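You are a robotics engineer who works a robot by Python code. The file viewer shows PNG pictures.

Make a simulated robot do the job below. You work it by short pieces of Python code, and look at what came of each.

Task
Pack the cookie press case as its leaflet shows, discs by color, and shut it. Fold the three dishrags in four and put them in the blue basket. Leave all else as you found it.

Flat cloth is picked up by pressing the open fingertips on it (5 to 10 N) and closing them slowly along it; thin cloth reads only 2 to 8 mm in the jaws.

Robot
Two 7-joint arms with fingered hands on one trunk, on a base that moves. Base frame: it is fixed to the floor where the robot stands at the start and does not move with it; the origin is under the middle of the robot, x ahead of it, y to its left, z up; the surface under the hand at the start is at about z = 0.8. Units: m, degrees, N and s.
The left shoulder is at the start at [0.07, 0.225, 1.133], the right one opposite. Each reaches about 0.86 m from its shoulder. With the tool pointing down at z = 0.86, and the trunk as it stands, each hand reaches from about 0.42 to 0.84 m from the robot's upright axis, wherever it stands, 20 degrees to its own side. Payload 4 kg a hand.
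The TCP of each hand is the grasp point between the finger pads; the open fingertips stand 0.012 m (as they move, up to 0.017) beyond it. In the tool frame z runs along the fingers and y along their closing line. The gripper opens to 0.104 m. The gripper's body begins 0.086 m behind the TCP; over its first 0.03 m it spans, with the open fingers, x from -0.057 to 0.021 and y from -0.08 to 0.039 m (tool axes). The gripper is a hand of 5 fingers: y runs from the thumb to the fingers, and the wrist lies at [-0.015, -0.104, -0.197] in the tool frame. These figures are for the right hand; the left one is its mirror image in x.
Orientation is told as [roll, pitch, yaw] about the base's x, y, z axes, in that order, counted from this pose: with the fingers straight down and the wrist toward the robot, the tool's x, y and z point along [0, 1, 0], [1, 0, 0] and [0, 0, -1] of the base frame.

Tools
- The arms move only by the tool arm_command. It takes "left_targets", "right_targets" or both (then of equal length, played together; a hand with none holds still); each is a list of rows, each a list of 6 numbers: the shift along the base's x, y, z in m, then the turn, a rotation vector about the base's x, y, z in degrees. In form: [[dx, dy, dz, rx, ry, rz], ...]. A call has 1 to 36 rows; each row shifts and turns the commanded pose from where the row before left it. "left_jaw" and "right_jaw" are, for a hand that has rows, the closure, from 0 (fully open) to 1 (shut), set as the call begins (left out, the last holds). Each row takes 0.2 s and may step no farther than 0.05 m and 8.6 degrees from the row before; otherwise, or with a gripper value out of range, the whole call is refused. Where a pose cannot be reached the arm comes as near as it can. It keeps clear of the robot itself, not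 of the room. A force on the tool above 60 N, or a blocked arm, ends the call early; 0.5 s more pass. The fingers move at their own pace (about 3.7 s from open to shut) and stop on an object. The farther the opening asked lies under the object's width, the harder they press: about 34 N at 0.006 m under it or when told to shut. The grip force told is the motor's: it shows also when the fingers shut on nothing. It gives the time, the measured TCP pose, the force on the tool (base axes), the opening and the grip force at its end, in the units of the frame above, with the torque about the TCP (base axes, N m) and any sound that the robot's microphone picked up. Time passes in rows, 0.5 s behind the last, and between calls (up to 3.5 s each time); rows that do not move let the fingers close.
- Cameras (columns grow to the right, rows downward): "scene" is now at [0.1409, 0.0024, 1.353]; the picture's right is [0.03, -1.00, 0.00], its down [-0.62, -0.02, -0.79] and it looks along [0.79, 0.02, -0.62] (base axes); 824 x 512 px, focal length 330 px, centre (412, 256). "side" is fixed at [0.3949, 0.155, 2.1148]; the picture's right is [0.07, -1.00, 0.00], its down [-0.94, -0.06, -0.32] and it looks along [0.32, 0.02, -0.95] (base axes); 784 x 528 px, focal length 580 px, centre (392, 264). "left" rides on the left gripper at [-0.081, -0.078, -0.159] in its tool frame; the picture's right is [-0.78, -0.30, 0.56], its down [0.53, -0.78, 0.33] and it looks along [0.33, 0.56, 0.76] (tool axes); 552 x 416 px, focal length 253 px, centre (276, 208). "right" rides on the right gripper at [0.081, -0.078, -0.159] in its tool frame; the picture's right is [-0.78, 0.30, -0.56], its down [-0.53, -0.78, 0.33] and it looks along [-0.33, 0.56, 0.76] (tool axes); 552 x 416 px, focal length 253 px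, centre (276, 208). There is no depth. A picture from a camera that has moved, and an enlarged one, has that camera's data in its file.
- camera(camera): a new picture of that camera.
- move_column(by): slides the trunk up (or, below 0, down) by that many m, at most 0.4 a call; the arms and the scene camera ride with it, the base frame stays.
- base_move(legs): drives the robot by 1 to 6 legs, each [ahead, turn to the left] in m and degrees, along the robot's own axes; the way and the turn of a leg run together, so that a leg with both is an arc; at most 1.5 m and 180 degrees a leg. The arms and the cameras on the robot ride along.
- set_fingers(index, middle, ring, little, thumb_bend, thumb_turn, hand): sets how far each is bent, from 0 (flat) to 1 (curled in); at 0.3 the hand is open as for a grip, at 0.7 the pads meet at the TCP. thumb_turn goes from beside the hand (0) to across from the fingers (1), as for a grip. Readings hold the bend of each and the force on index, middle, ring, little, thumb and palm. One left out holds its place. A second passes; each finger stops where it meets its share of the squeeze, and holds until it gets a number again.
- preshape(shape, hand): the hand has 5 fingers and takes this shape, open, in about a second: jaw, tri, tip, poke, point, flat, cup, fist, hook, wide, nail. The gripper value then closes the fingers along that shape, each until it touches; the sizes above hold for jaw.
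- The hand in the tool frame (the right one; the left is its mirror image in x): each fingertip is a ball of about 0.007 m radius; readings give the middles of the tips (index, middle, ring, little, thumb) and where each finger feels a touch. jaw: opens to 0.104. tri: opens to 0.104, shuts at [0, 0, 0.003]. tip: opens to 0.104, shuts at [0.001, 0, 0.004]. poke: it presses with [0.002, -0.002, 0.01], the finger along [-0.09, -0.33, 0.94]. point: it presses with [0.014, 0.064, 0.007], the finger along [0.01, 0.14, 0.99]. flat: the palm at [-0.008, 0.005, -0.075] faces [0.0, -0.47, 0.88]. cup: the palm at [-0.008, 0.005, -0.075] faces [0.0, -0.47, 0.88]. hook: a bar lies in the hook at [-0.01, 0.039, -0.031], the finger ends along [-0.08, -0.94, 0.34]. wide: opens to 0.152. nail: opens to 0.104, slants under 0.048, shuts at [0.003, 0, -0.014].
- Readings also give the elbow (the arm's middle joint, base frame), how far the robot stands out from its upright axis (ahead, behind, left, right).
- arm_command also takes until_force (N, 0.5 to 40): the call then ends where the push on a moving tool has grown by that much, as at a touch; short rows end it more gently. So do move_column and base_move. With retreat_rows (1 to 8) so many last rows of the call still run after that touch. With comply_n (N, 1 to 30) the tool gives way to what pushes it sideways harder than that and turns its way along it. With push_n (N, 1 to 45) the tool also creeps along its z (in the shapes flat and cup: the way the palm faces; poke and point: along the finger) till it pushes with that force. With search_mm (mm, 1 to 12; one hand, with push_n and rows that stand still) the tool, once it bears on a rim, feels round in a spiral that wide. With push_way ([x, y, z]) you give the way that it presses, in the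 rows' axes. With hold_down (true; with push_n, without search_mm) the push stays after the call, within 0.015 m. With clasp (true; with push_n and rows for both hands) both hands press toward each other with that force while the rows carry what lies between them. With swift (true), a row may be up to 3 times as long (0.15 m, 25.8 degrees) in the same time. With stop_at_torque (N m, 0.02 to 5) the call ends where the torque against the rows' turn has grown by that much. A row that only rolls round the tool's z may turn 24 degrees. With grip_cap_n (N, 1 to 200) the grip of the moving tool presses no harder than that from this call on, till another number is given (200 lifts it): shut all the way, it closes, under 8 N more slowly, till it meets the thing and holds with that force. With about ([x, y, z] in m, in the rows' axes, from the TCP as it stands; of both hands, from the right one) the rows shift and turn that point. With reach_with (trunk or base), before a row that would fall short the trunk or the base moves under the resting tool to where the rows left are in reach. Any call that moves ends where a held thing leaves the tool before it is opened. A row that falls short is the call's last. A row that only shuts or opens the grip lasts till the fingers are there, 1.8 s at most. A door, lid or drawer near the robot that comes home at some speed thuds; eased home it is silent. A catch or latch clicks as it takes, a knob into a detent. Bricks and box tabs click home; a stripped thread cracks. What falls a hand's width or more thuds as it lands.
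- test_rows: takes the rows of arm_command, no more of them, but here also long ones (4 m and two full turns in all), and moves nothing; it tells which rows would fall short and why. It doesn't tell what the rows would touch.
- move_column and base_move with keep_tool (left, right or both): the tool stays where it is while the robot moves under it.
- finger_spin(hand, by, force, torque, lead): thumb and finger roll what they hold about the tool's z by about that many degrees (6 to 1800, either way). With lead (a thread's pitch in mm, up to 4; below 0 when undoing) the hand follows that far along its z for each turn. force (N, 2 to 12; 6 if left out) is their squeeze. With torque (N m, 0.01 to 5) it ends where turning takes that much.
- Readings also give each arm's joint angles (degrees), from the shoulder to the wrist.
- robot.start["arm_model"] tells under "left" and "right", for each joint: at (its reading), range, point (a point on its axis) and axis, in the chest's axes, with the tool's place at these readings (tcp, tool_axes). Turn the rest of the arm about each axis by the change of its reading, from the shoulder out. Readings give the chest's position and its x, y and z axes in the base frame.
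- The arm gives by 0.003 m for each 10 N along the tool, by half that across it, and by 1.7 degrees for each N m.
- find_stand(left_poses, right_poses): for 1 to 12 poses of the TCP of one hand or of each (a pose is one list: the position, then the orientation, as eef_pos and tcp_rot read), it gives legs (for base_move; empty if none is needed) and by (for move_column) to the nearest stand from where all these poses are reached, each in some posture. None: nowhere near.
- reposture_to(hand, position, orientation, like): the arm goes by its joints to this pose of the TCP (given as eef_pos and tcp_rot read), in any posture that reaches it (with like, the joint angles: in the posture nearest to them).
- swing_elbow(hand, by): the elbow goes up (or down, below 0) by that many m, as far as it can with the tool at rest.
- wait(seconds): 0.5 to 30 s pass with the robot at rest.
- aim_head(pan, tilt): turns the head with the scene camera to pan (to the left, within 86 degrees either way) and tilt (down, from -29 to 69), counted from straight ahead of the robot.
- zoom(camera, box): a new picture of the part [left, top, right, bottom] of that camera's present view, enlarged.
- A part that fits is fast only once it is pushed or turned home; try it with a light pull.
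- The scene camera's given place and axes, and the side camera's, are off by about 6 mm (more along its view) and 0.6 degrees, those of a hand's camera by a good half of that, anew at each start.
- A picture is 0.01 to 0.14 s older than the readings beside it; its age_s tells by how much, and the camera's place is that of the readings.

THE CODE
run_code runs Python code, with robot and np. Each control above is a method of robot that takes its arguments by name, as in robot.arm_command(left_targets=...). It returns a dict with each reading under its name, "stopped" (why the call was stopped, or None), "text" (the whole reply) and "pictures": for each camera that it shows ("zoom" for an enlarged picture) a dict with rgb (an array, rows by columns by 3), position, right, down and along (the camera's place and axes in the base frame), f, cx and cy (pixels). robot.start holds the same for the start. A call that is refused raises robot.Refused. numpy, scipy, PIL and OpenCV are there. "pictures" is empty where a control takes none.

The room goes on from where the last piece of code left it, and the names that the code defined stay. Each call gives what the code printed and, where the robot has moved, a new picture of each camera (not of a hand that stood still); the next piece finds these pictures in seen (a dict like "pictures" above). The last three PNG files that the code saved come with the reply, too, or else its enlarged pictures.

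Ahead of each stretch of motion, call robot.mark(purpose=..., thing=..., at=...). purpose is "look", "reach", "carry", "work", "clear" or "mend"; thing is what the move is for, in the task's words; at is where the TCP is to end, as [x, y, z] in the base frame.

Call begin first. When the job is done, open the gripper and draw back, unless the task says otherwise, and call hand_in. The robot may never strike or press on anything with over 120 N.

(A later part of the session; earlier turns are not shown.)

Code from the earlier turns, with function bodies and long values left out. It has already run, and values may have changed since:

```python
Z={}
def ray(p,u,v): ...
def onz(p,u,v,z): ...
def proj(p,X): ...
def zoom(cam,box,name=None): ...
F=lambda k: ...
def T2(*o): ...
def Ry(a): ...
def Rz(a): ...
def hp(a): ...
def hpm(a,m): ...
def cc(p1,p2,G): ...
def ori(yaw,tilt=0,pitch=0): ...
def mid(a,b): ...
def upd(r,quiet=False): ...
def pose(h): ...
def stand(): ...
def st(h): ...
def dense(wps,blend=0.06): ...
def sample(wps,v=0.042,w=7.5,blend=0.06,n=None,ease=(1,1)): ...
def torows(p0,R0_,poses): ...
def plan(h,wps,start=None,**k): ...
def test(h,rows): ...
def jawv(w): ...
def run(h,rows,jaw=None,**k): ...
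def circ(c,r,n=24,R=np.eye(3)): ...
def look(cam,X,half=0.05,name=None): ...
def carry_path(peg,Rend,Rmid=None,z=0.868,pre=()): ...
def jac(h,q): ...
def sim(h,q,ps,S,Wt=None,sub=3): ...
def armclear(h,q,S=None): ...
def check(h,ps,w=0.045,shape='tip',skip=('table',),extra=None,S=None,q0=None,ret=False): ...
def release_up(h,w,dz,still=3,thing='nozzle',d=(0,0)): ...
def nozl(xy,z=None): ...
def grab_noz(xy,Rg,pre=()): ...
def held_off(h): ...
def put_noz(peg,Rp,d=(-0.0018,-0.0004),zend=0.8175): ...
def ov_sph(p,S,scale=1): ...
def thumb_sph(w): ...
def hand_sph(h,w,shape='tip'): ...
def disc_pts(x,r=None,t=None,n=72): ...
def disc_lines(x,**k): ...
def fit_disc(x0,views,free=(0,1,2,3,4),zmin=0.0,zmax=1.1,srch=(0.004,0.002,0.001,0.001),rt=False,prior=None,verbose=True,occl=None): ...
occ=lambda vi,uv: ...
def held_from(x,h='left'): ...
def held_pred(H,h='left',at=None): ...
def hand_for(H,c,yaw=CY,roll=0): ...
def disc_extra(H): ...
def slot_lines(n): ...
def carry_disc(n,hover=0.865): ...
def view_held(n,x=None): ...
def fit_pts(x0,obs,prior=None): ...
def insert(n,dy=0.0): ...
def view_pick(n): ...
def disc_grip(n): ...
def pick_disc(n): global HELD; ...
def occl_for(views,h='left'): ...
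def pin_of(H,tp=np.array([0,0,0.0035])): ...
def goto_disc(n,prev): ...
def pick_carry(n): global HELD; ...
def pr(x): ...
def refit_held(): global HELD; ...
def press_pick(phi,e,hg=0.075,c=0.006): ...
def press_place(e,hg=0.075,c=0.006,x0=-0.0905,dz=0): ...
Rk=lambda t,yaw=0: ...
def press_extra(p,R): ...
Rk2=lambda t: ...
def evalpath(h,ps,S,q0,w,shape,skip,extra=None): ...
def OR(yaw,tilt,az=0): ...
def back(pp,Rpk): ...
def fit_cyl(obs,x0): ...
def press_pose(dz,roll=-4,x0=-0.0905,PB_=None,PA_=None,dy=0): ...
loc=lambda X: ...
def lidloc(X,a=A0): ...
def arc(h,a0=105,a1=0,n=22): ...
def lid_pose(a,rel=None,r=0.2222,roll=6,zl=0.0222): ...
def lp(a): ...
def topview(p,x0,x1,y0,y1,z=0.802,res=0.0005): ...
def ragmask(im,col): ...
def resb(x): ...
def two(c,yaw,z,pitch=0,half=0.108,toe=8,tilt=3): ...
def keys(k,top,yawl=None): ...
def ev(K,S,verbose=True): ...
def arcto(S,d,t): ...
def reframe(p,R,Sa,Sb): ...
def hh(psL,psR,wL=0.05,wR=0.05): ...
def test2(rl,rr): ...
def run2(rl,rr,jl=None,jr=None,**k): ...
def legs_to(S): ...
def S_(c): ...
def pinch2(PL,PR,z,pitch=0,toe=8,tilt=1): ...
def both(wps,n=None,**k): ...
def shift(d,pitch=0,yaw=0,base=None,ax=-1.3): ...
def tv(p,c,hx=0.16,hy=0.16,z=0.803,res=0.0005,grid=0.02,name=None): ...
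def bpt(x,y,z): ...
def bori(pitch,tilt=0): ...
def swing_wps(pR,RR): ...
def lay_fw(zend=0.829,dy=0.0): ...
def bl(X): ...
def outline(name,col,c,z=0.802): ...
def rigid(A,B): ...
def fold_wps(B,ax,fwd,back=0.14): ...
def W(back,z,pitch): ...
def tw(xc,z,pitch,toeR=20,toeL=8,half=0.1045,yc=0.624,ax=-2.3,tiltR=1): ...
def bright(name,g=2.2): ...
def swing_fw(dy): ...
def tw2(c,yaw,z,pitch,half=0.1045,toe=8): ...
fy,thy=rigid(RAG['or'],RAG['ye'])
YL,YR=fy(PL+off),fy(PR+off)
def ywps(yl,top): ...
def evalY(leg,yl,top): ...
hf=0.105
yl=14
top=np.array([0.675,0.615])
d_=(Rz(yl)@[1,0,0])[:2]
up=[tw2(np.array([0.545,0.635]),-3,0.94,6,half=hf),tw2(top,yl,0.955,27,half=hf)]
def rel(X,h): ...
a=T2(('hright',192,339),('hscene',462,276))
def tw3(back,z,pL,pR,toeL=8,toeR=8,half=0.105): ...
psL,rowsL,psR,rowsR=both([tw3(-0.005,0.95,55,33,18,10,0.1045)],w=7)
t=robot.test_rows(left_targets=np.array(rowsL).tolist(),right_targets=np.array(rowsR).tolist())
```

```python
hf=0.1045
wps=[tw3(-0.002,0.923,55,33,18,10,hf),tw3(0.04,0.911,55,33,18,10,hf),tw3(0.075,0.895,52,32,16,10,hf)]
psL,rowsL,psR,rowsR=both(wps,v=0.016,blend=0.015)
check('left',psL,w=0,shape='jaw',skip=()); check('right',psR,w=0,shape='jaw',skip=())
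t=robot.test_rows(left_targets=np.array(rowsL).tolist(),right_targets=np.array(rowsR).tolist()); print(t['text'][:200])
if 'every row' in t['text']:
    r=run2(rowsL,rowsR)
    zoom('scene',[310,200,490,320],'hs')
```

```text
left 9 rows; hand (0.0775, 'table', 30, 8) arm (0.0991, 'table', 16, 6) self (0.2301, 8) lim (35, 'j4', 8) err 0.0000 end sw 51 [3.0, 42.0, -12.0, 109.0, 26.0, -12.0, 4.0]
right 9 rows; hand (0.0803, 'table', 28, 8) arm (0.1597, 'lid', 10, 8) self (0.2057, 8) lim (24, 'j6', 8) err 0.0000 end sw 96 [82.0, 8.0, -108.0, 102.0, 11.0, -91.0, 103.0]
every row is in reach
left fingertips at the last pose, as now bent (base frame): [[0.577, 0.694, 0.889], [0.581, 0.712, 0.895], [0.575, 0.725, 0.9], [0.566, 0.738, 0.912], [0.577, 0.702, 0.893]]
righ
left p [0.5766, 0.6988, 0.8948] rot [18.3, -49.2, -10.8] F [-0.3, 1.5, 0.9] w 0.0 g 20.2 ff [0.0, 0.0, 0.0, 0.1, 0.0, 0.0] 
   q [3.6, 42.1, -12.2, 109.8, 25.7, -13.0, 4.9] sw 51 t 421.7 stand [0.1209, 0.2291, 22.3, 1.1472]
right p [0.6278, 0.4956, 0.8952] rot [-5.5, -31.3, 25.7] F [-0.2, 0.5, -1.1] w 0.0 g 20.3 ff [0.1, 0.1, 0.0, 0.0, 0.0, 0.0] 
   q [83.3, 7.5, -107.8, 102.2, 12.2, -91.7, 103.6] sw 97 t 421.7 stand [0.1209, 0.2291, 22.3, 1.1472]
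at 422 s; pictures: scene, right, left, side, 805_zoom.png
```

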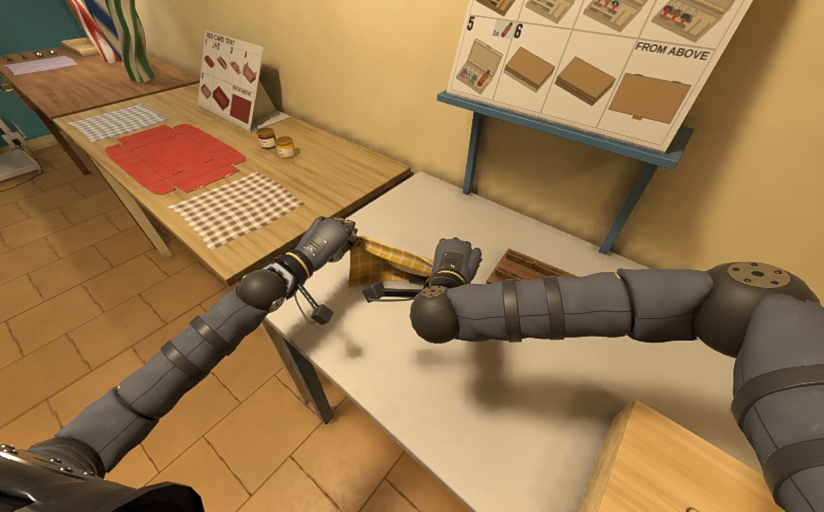

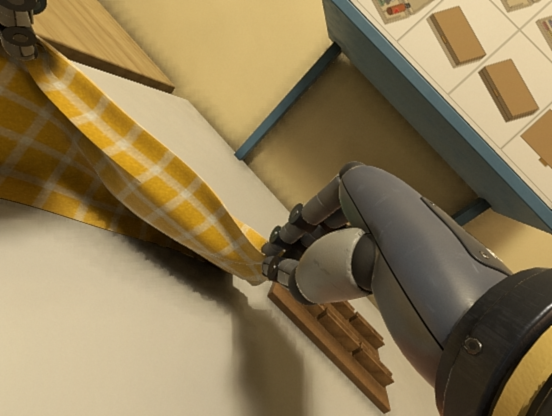

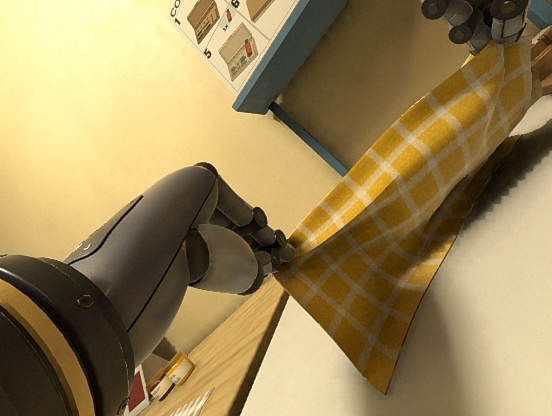

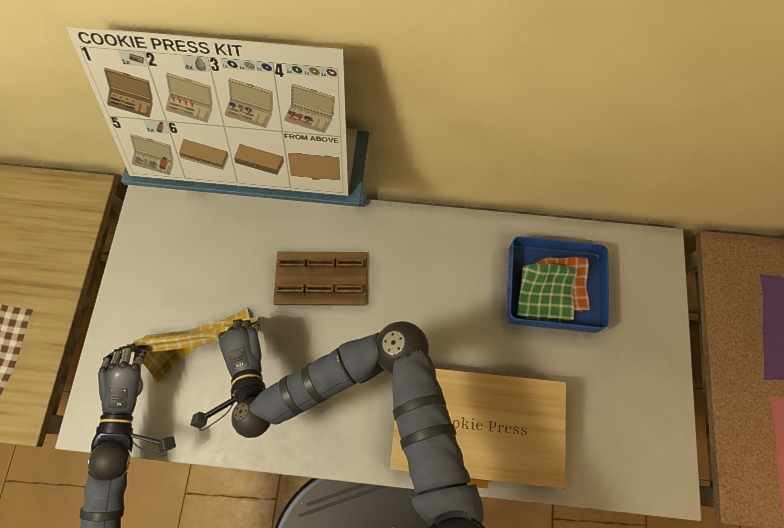

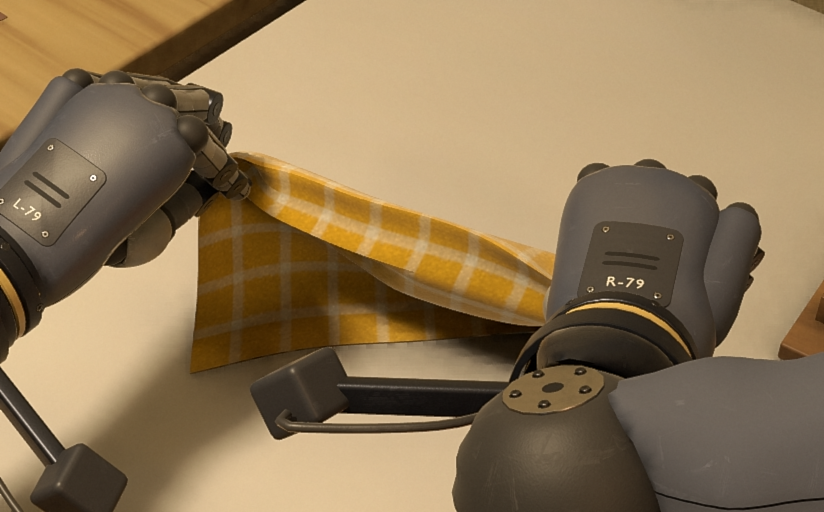

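```python
def tw4(back,z,pL,pR,yL=-35,toeR=10,half=0.104,zL=None):
    c=np.append(top-back*d_,z)
    pl=c+Rz(yl)@np.array([0,half,0])
    if zL is not None: pl[2]=zL
    return {'left':(pl,Rz(yl+yL)@Ry(-pL)@ori(-12,1)),'right':(c-Rz(yl)@np.array([0,half,0]),Rz(yl)@Ry(-pR)@ori(toeR,-1))}
psL,rowsL,psR,rowsR=both([tw4(0.03,0.935,47,33,-20),tw4(0.0,0.95,42,33,-38)],w=7,v=0.02,blend=0.02)
qL=check('left',psL,w=0,shape='jaw',skip=()); qR=check('right',psR,w=0,shape='jaw',skip=()); print(hh(psL,psR,0,0))
t=robot.test_rows(left_targets=np.array(rowsL).tolist(),right_targets=np.array(rowsR).tolist()); print(t['text'][:200])
if 'every row' in t['text']:
    robot.mark(purpose="mend",thing="yellow dishrag",at=[0.675,0.615,0.95])
    r=run2(rowsL,rowsR)
    zoom('scene',[340,170,500,290],'hs'); zoom('side',[100,270,260,370],'hd')
```

```text
left 8 rows; hand (0.0818, 'table', 30, 0) arm (0.1051, 'table', 16, 0) self (0.2423, 0) lim (31, 'j3', 7) err 0.0002 end sw 111 [92.0, 54.0, -116.0, 71.0, 19.0, 39.0, 61.0]
right 8 rows; hand (0.0841, 'table', 28, 0) arm (0.1643, 'lid', 10, 0) self (0.21, 0) lim (24, 'j6', 0) err 0.0000 end sw 99 [89.0, 10.0, -104.0, 93.0, 17.0, -81.0, 97.0]
(0.0725, 0, 49, 49)
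every row is in reach
left fingertips at the last pose, as now bent (base frame): [[0.646, 0.712, 0.945], [0.661, 0.724, 0.949], [0.665, 0.738, 0.953], [0.668, 0.754, 0.965], [0.651, 0.719, 0.948]]
ri
left p [0.6499, 0.7161, 0.9491] rot [9.4, -40.4, -40.1] F [-1.3, 1.0, -0.3] w 0.0 g 19.6 ff [0.1, 0.1, 0.1, 0.0, 0.0, 0.0] 
   q [90.9, 54.1, -114.2, 70.9, 16.6, 39.0, 62.6] sw 110 t 424.1 stand [0.1211, 0.2292, 22.3, 1.1496]
right p [0.6998, 0.5141, 0.9494] rot [-5.2, -32.5, 25.6] F [-2.7, -0.6, -0.8] w 0.0 g 19.6 ff [0.1, 0.1, 0.0, 0.0, 0.1, 0.1] 
   q [88.3, 9.7, -103.7, 93.2, 16.3, -80.8, 96.8] sw 99 t 424.1 stand [0.1211, 0.2292, 22.3, 1.1496]
at 425 s; pictures: scene, right, left, side, 809_zoom.png, 810_zoom.png
```

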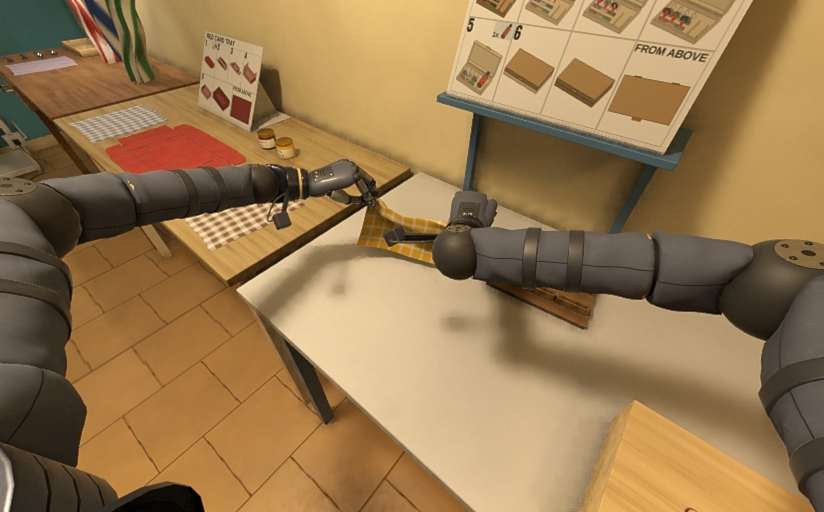

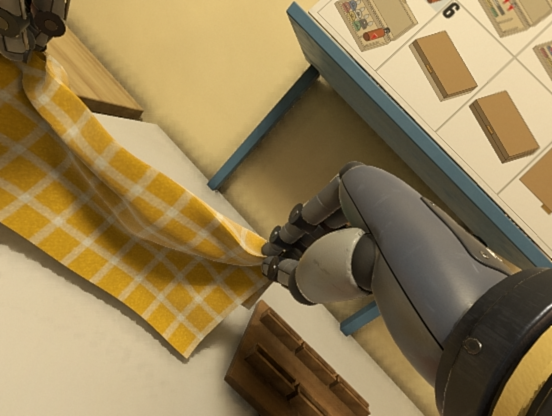

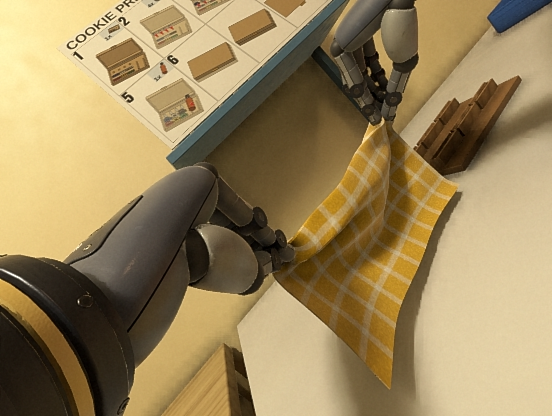

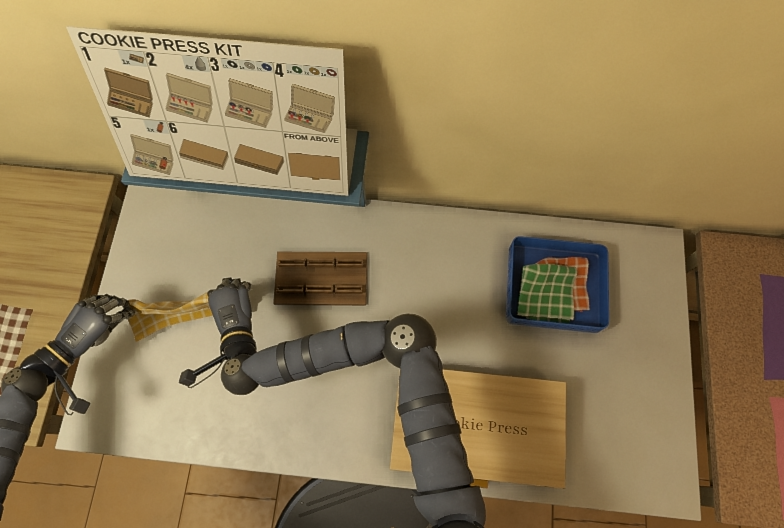

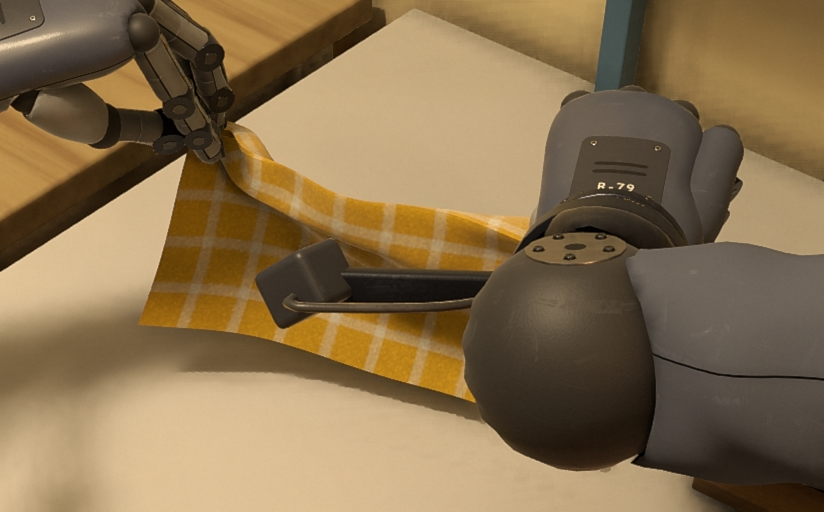

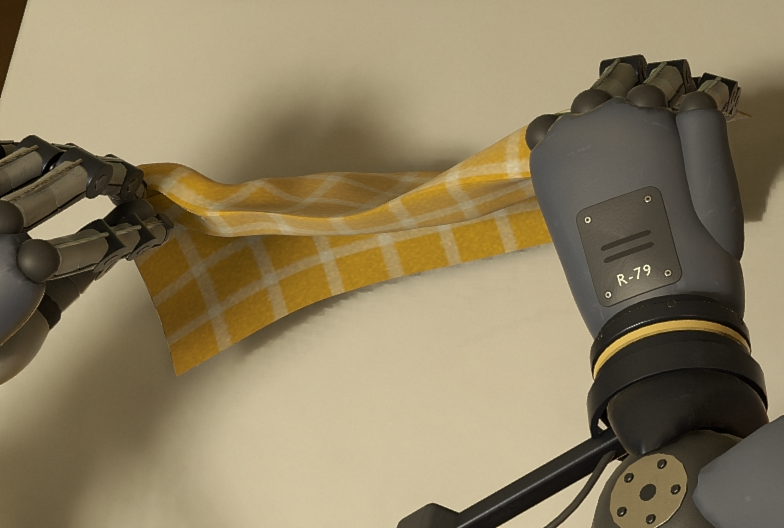

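```python
import inspect
print(pose('left'),pose('right'))
for c in ['scene','side','left','right']:
    r=robot.camera(camera=c)
    from PIL import Image
    globals()['P_'+c]=r['pictures'][c]
Image.fromarray(P_scene['rgb']).save('a_scene.png')
Image.fromarray(P_left['rgb']).save('a_left.png')
Image.fromarray(P_right['rgb']).save('a_right.png')
```

```text
(array([0.6499, 0.7161, 0.9491]), array([[ 0.5545,  0.5825,  0.5943],
       [ 0.8228, -0.4905, -0.2869],
       [ 0.1244,  0.6481, -0.7513]])) (array([0.6998, 0.5141, 0.9494]), array([[-0.3864,  0.7606,  0.5217],
       [ 0.9192,  0.3644,  0.1495],
       [-0.0764,  0.5373, -0.8399]]))
at 425 s; pictures: a_scene.png, a_left.png, a_right.png
```

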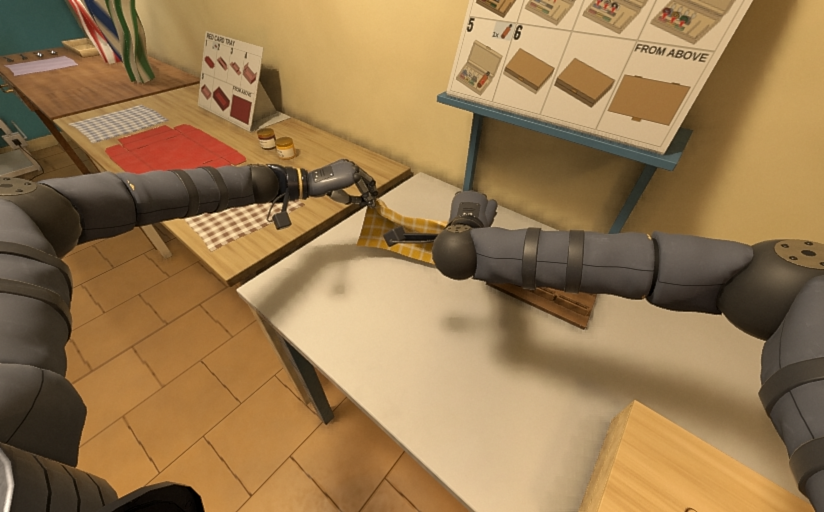

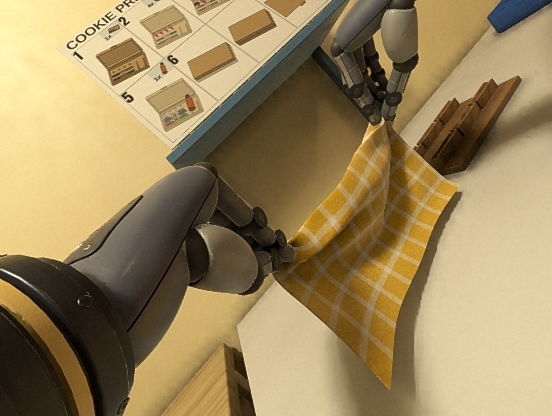

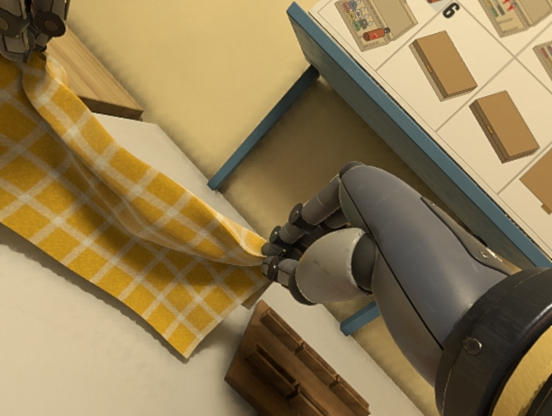

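```python
a=look('side',[0.67,0.62,0.88],0.17,'s1')
b=zoom('left',[240,90,500,410],'l1')
c=zoom('right',[0,20,330,380],'r1')
print(d_,top,yl)
```

```text
[0.9703 0.2419] [0.675 0.615] 14
at 425 s; pictures: 817_zoom.png, 818_zoom.png, 819_zoom.png
```

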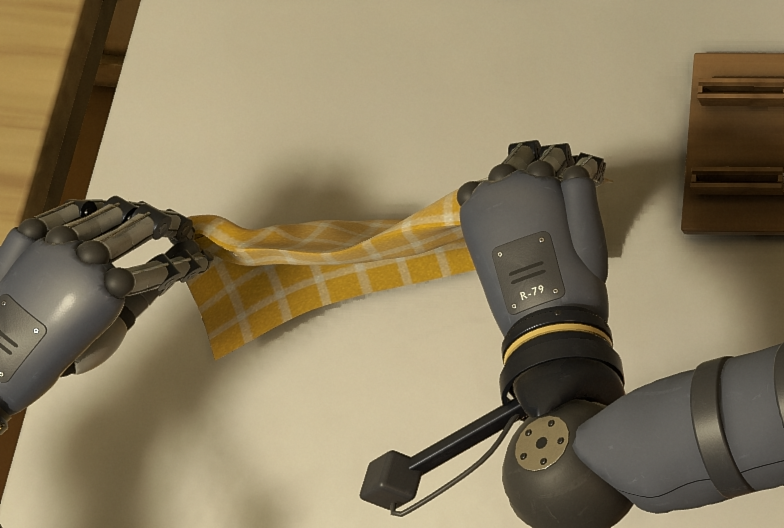

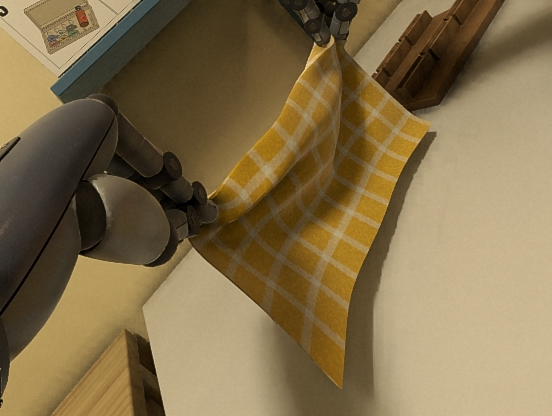

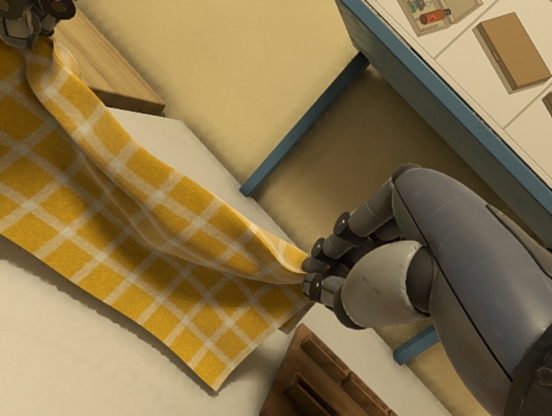

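```python
def loc(X):
    d=np.array(X)-np.append(top,0); return np.round([d[:2]@d_, d[:2]@np.array([-d_[1],d_[0]]), d[2]],4)
for nm,o in [('NL',(('s1',214,360),('l1',342,389))),('NR',(('l1',431,124),('r1',217,391)))]:
    X,e=T2(*o); print(nm,X,e,loc(X))
b=zoom('right',[100,220,300,380],'r2')
bright('r2',1.6).save('r2.png')
b=zoom('scene',[340,180,480,280],'c2')
bright('c2',1.3).save('c2.png')
```

```text
NL [0.6056 0.7358 0.8453] [0.0013 0.0013] [-0.0381  0.134   0.8453]
NR [0.698  0.4988 0.8152] [0.0003 0.0003] [-0.0058 -0.1184  0.8152]
at 425 s; pictures: r2.png, c2.png
```

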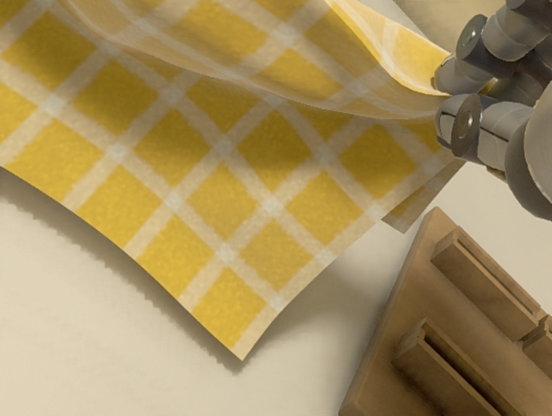

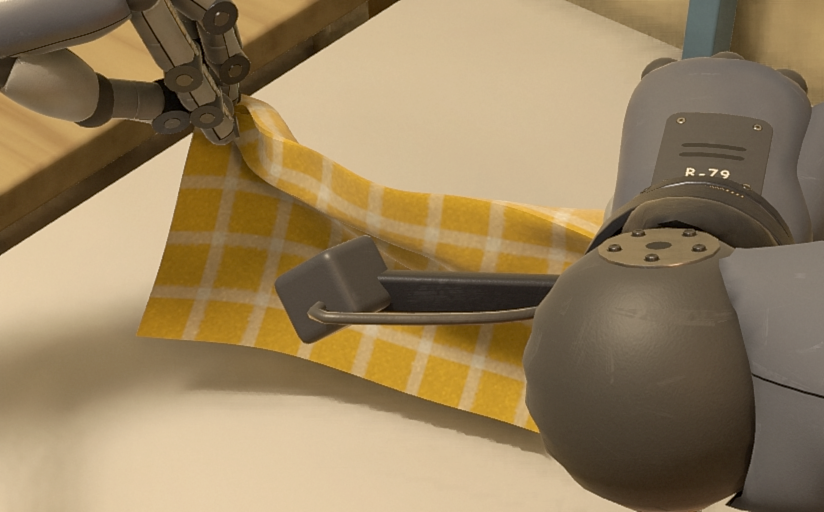

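```python
o,d=ray(F('r2'),405,234)
for z in [0.86,0.85,0.84,0.83,0.82,0.81,0.80]:
    X=o+d*(z-o[2])/d[2]; print(loc(X), round(np.linalg.norm(X-pose('right')[0]),4))
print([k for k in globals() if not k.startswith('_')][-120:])
a=look('side',[0.68,0.70,0.88],0.06,'s2'); bright('s2',1.6).save('s2.png')
a=look('side',[0.72,0.50,0.86],0.07,'s3'); bright('s3',1.6).save('s3.png')
a=zoom('left',[230,200,370,320],'l2'); bright('l2',1.6).save('l2.png')
```

```text
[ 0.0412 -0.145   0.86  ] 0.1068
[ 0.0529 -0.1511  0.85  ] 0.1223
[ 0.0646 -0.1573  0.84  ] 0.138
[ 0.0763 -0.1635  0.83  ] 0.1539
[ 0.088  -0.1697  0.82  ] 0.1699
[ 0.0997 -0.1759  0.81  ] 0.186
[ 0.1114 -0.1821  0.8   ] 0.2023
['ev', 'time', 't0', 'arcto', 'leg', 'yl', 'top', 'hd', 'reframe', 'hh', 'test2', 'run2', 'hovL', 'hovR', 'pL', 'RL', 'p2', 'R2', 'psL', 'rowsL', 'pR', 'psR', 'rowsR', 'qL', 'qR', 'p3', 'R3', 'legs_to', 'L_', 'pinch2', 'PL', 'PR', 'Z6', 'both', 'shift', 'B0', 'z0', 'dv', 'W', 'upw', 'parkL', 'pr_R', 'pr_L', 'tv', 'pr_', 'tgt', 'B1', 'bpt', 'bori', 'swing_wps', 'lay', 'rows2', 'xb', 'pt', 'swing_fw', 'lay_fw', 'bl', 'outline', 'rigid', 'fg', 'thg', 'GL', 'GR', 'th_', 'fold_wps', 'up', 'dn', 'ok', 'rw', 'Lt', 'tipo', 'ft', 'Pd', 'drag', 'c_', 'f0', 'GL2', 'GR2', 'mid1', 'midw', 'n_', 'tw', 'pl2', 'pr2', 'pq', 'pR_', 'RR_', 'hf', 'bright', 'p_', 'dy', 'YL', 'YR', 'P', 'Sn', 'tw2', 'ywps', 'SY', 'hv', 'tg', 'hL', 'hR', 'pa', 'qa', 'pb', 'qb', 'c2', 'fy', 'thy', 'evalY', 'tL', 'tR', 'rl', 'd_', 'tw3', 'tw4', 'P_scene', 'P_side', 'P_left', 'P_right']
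at 425 s; pictures: s2.png, s3.png, l2.png
```

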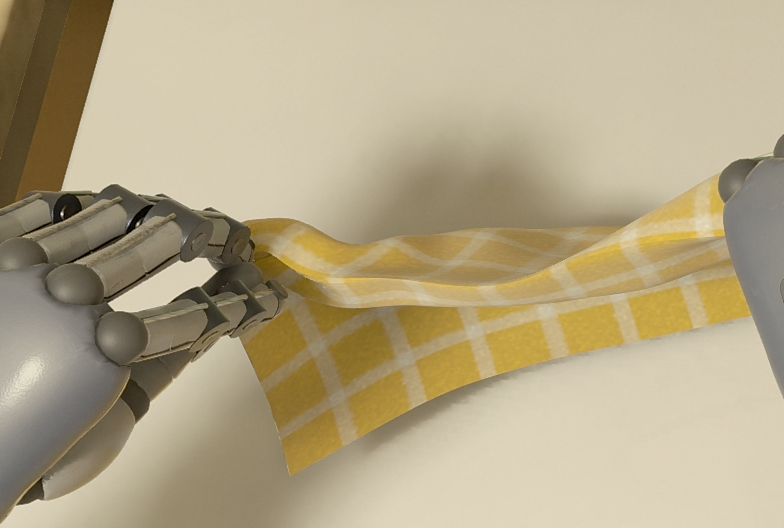

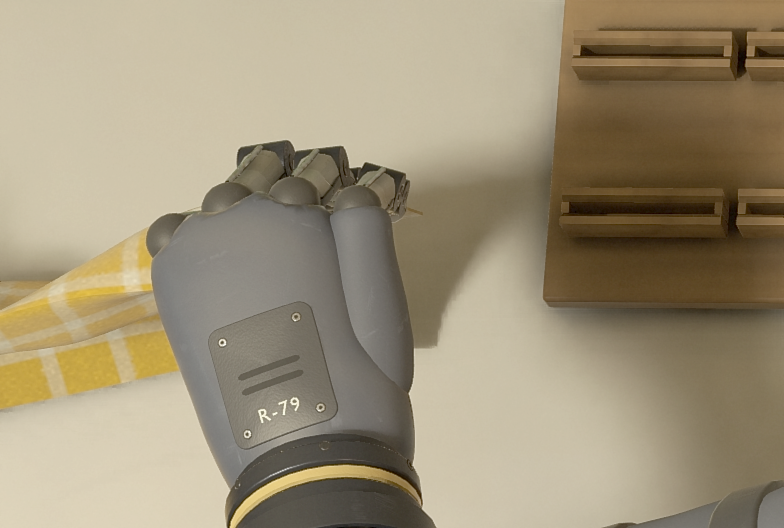

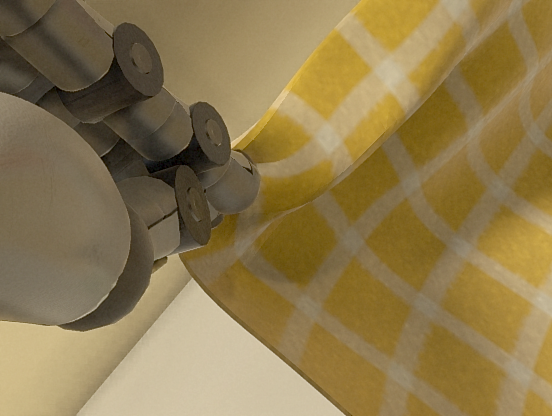

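```python
X,e=T2(('s3',424,214),('r2',405,234)); print(X,e,loc(X), np.linalg.norm(X-pose('right')[0]))
print(YL,YR,fy,thy)
# nose and ridge
for nm,o in [('nose',(('s2',470,307),))]:
    for z in [0.93,0.92,0.91,0.90]:
        print(loc(onz(F('s2'),470,307,z)),loc(onz(F('s2'),470,228,z)))
```

```text
[0.7372 0.4878 0.8703] [0.0004 0.0004] [ 0.0296 -0.1384  0.8703] 0.09135900311945197
[0.5356 0.7421] [0.5162 0.5283] <function rigid.<locals>.<lambda> at 0x7fa96f767240> -3.8519076040850444
[-0.0116  0.0364  0.93  ] [0.0172 0.035  0.93  ]
[-0.0084  0.0399  0.92  ] [0.0206 0.0385 0.92  ]
[-0.0053  0.0434  0.91  ] [0.024 0.042 0.91 ]
[-0.0021  0.0469  0.9   ] [0.0274 0.0454 0.9   ]
at 425 s; pictures: none, as the robot has not moved
```

```python
print(list(Z.keys())[-70:])
```

```text
['l10w', 'l11', 'l12', 's12', 'd12', 'lh', 'sh', 'lp', 'ps', 'pd', 'cs', 'cd', 'pl1', 'pl2', 'ps2', 'pd2', 'pd3', 'ps3', 'pl3', 'tb_s', 'tb_d', 'hg_d', 'hg_s', 'or0', 'ye0', 'gr0', 'bk_side', 'bk_scene', 'case_shut', 'zl', 'zr', 'a', 'b', 'c', 'hs', 'hd', 'hleft', 'hright', 'hl', 'l1', 'l2', 'l2s', 'zs', 'hscene', 'hside', 'b1', 'b2', 'b2s', 'b2r', 'gr1', 'ye1', 'gr2', 'gl2', 'grr', 'zl0', 'l1s', 'x', 'd', 'e', 'hr', 'bk2', 't1', 't2', 't3', 'ye2', 'ye3', 's1', 'r1', 'c2', 's3']
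at 425 s; pictures: none, as the robot has not moved
```

```python
im=tv(F('ye3'),[0.52,0.63],0.17,0.17,z=0.802,res=0.0005,name='y3.png')
im=tv(F('ye2'),[0.52,0.63],0.17,0.17,z=0.802,res=0.0005,name='y2.png')
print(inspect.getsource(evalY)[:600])
```

```text
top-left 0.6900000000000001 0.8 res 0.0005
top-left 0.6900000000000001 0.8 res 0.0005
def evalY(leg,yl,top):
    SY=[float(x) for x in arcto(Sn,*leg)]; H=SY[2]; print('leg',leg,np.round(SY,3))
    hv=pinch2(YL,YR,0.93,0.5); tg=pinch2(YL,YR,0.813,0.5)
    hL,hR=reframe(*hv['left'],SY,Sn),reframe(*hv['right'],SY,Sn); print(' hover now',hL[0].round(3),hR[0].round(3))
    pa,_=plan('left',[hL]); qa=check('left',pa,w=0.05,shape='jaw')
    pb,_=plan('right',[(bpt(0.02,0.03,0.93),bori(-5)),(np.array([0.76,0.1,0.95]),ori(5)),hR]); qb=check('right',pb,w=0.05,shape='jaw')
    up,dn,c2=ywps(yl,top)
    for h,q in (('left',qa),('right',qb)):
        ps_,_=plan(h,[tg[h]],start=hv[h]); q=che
at 425 s; pictures: y3.png, y2.png
```

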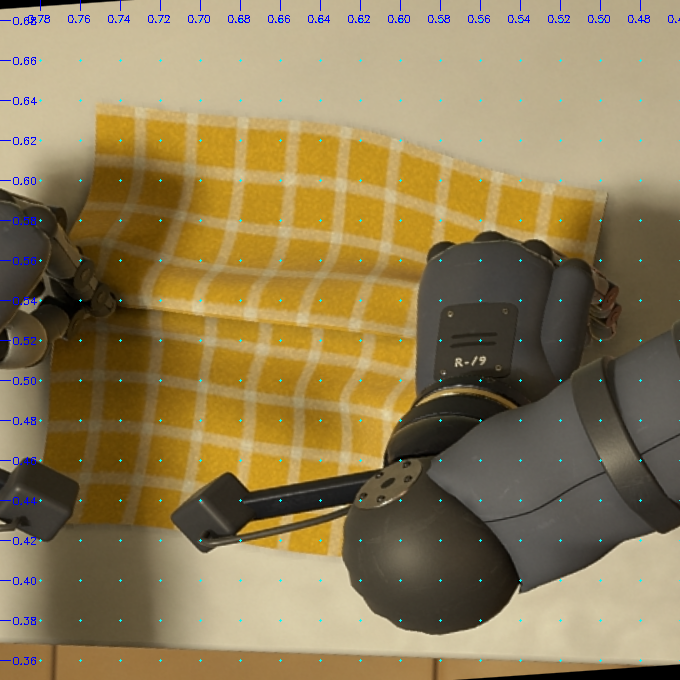

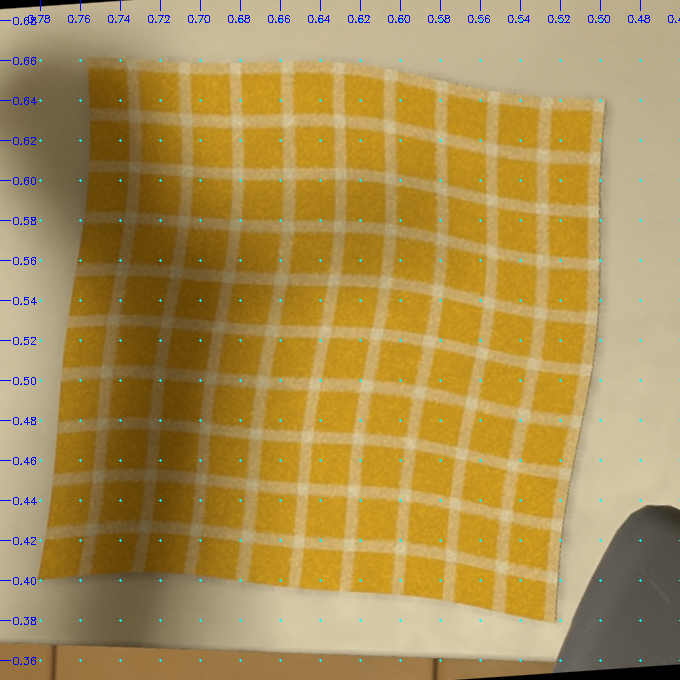

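```python
a=zoom('left',[300,90,470,230],'l3'); bright('l3',1.5).resize((1104,832),Image.LANCZOS).save('l3.png')
a=zoom('right',[0,30,290,370],'r3'); bright('r3',1.5).resize((1104,832),Image.LANCZOS).save('r3.png')
a=zoom('left',[260,150,440,400],'l4'); bright('l4',1.5).resize((1104,832),Image.LANCZOS).save('l4.png')
```

```text
at 425 s; pictures: l3.png, r3.png, l4.png
```

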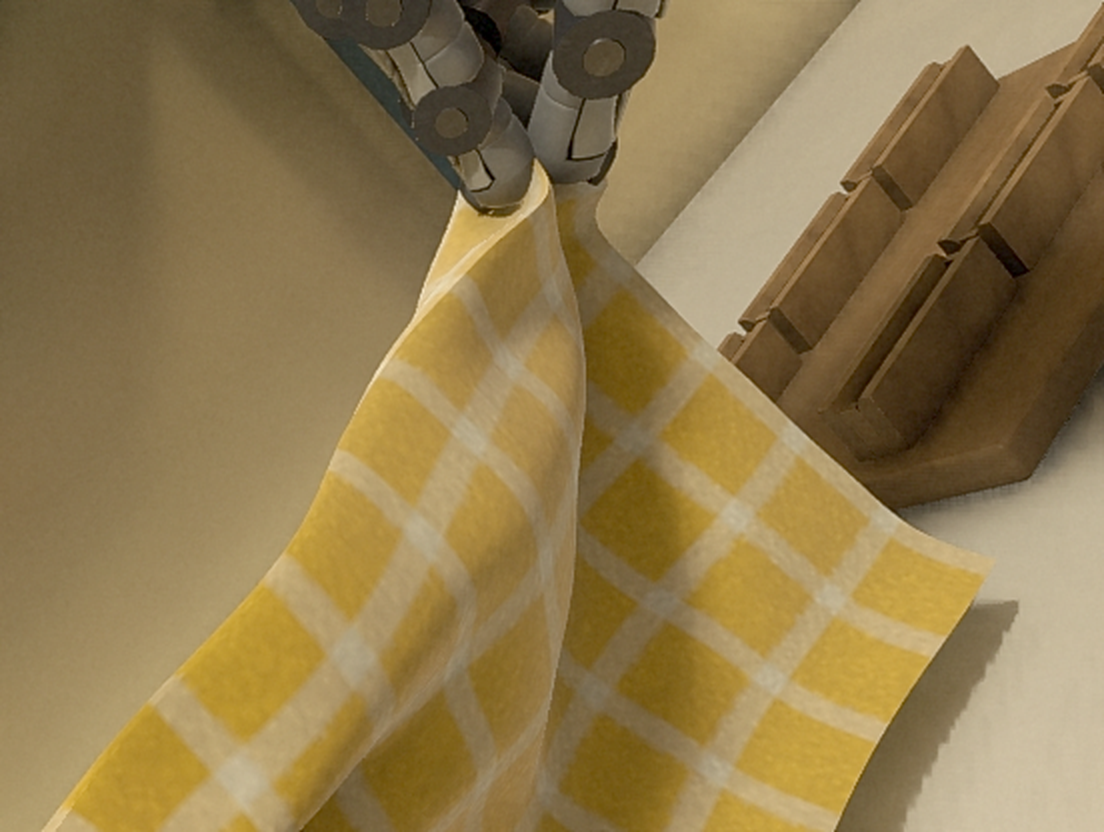

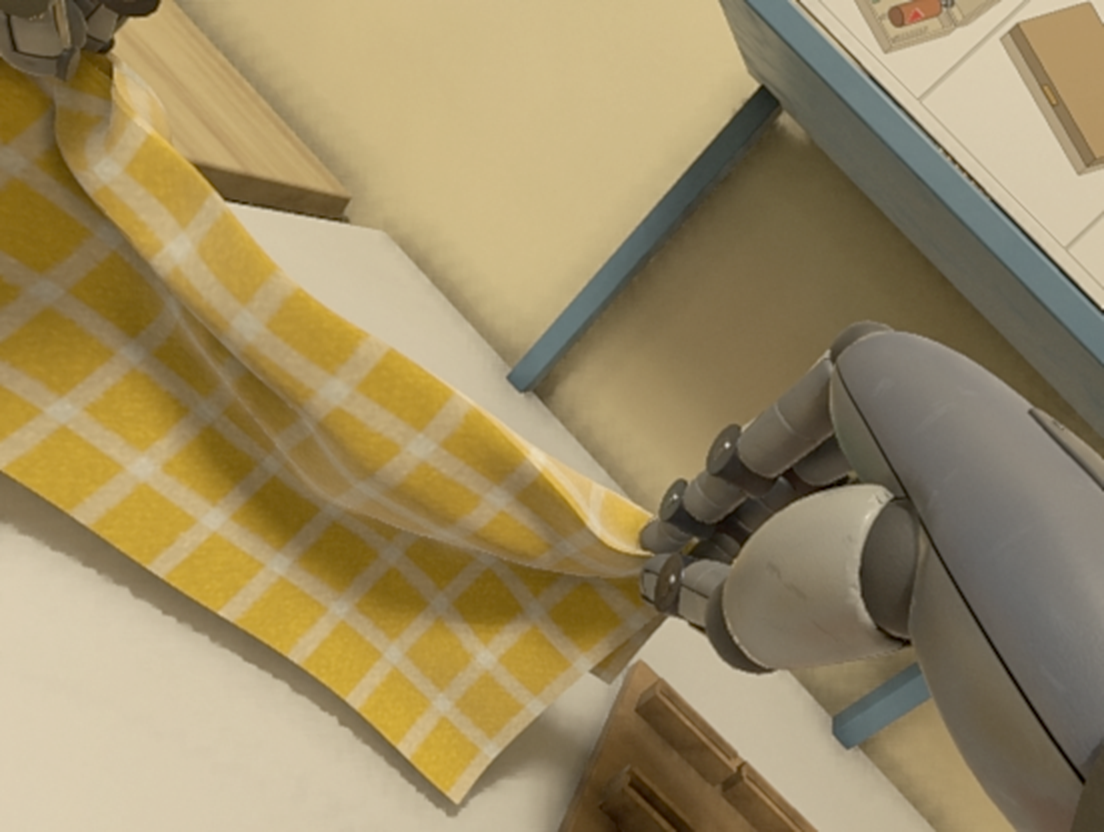

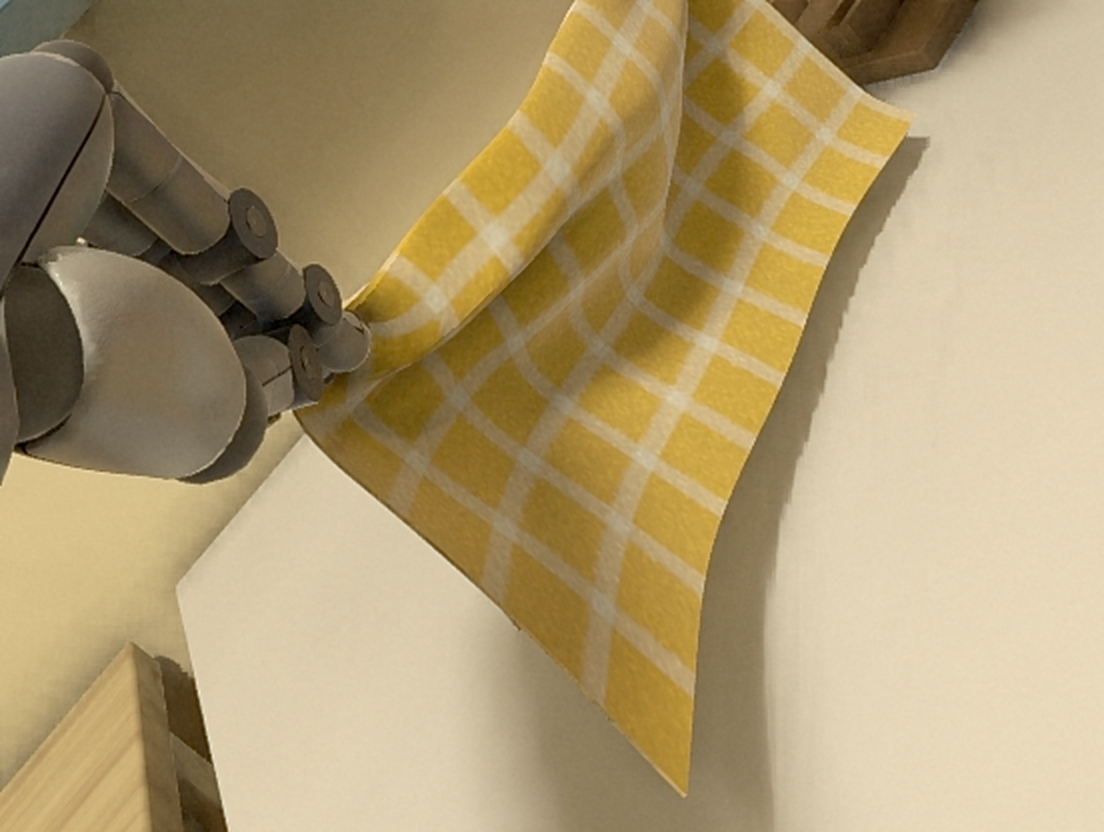

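```python
o,d=ray(F('l4'),519/2,629/2)
for z in [0.88,0.87,0.86,0.85,0.84,0.83,0.82]:
    X=o+d*(z-o[2])/d[2]; print(loc(X), round(np.linalg.norm(X-pose('left')[0]),4), np.round(proj(F('s2'),X)), np.round(proj(F('c2'),X)))
a=zoom('left',[240,280,360,370],'l5'); bright('l5',1.5).resize((1104,832),Image.LANCZOS).save('l5.png')
```

```text
[-0.0186  0.1256  0.88  ] 0.0747 [273. 401.] [166. 251.]
[-0.0058  0.1223  0.87  ] 0.0814 [293. 372.] [189. 253.]
[0.007  0.1191 0.86  ] 0.0906 [312. 343.] [210. 256.]
[0.0197 0.1158 0.85  ] 0.1017 [330. 315.] [231. 258.]
[0.0325 0.1125 0.84  ] 0.1141 [349. 287.] [251. 260.]
[0.0452 0.1093 0.83  ] 0.1275 [366. 260.] [270. 262.]
[0.058 0.106 0.82 ] 0.1415 [384. 234.] [289. 264.]
at 425 s; pictures: l5.png
```

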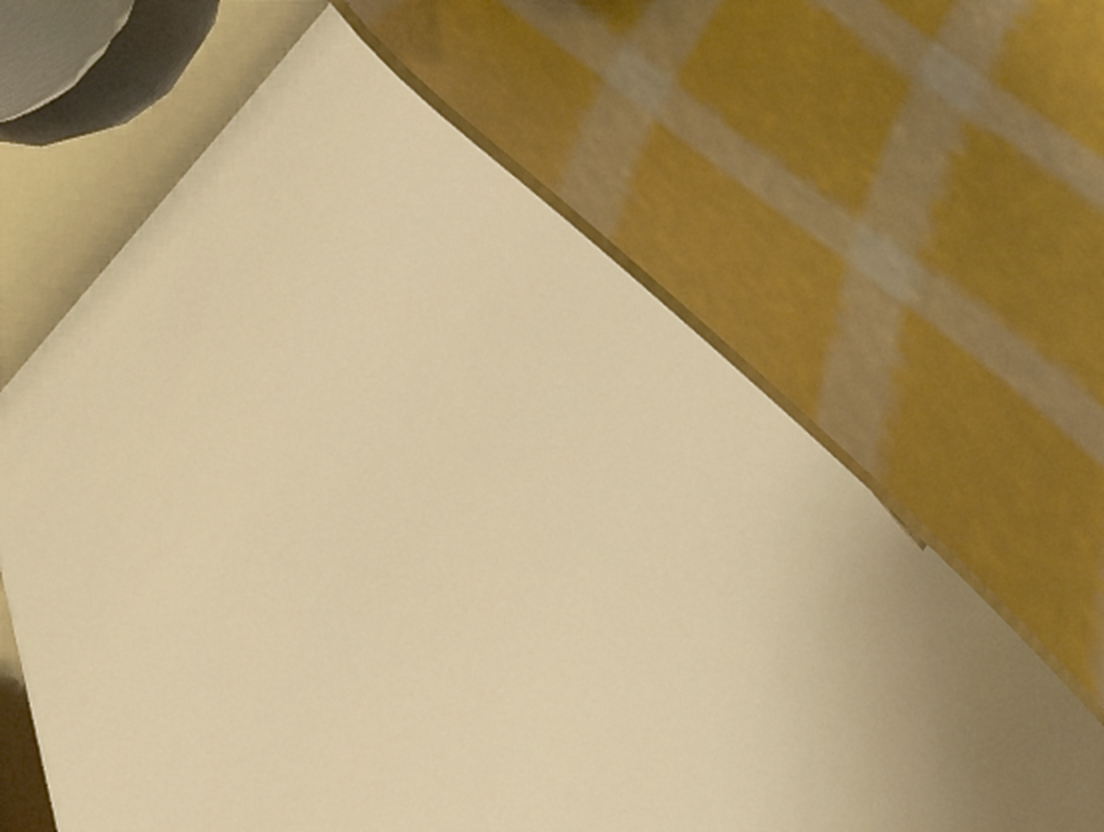

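```python
n_=np.array([-d_[1],d_[0]])
def tw5(fL,zL,fR,zR,pL,pR,yL,toeR=10,D=0.208,side=0.0):
    w=np.sqrt(D**2-(zL-zR)**2-(fL-fR)**2)/2
    pl=np.append(top+fL*d_+(w+side)*n_,zL); pr=np.append(top+fR*d_+(-w+side)*n_,zR)
    return {'left':(pl,Rz(yl+yL)@Ry(-pL)@ori(-12,1)),'right':(pr,Rz(yl)@Ry(-pR)@ori(toeR,-1))}
w=[tw5(0.004,0.941,0.008,0.932,39,31,-31),tw5(0.014,0.926,0.038,0.897,32,24,-16)]
psL,rl,psR,rr=both(w,n=7)
check('left',psL,w=0.005,shape='jaw');check('right',psR,w=0.005,shape='jaw');print(hh(psL,psR,0.005,0.005))
print(np.round(rl,3))
```

```text
left 7 rows; hand (0.2027, 'shelf', 24, 6) arm (0.1897, 'table', 17, 0) self (0.3208, 0) lim (31, 'j3', 6) err 0.0000 end sw 109 [95.0, 55.0, -116.0, 86.0, 20.0, 3.0, 67.0]
right 7 rows; hand (0.0824, 'rack', 14, 6) arm (0.1786, 'lid', 10, 6) self (0.2357, 0) lim (31, 'j2', 6) err 0.0000 end sw 98 [85.0, 8.0, -103.0, 79.0, 23.0, -68.0, 91.0]
(0.0912, 6, 49, 49)
[[ 0.001  0.    -0.002  0.194  0.504  1.573]
 [ 0.002  0.    -0.004  0.387  1.008  3.145]
 [ 0.003  0.    -0.005  0.464  1.679  4.409]
 [ 0.002  0.    -0.004  0.333  1.988  4.302]
 [ 0.003  0.    -0.004  0.333  1.988  4.302]
 [ 0.002  0.    -0.003  0.233  1.392  3.011]
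 [ 0.001  0.    -0.002  0.116  0.696  1.506]]
at 425 s; pictures: none, as the robot has not moved
```

```python
robot.mark(purpose='mend',thing='yellow dishrag',at=[float(x) for x in w[-1]['right'][0]])
r=run2(rl,rr)
a=look('side',[0.67,0.62,0.85],0.17,'s1')
b=zoom('left',[200,60,552,416],'l1')
c=zoom('right',[0,20,330,380],'r1')
```

```text
left p [0.6639, 0.7174, 0.9263] rot [6.8, -31.6, -16.1] F [-1.8, 1.0, 0.0] w 0.0 g 20.0 ff [0.1, 0.0, 0.0, 0.0, 0.1, 0.0] 
   q [94.4, 55.4, -115.6, 86.9, 20.6, 2.4, 66.2] sw 108 t 426.9 stand [0.1211, 0.2289, 22.3, 1.1473]
right p [0.7373, 0.5252, 0.8977] rot [-3.1, -23.8, 24.9] F [-1.2, -1.3, -0.5] w 0.0 g 19.9 ff [0.1, 0.0, 0.1, 0.0, 0.0, 0.0] 
   q [85.1, 8.0, -103.2, 79.6, 23.6, -68.0, 91.6] sw 98 t 426.9 stand [0.1211, 0.2289, 22.3, 1.1473]
at 427 s; pictures: scene, right, left, side, 833_zoom.png, 834_zoom.png, 835_zoom.png
```

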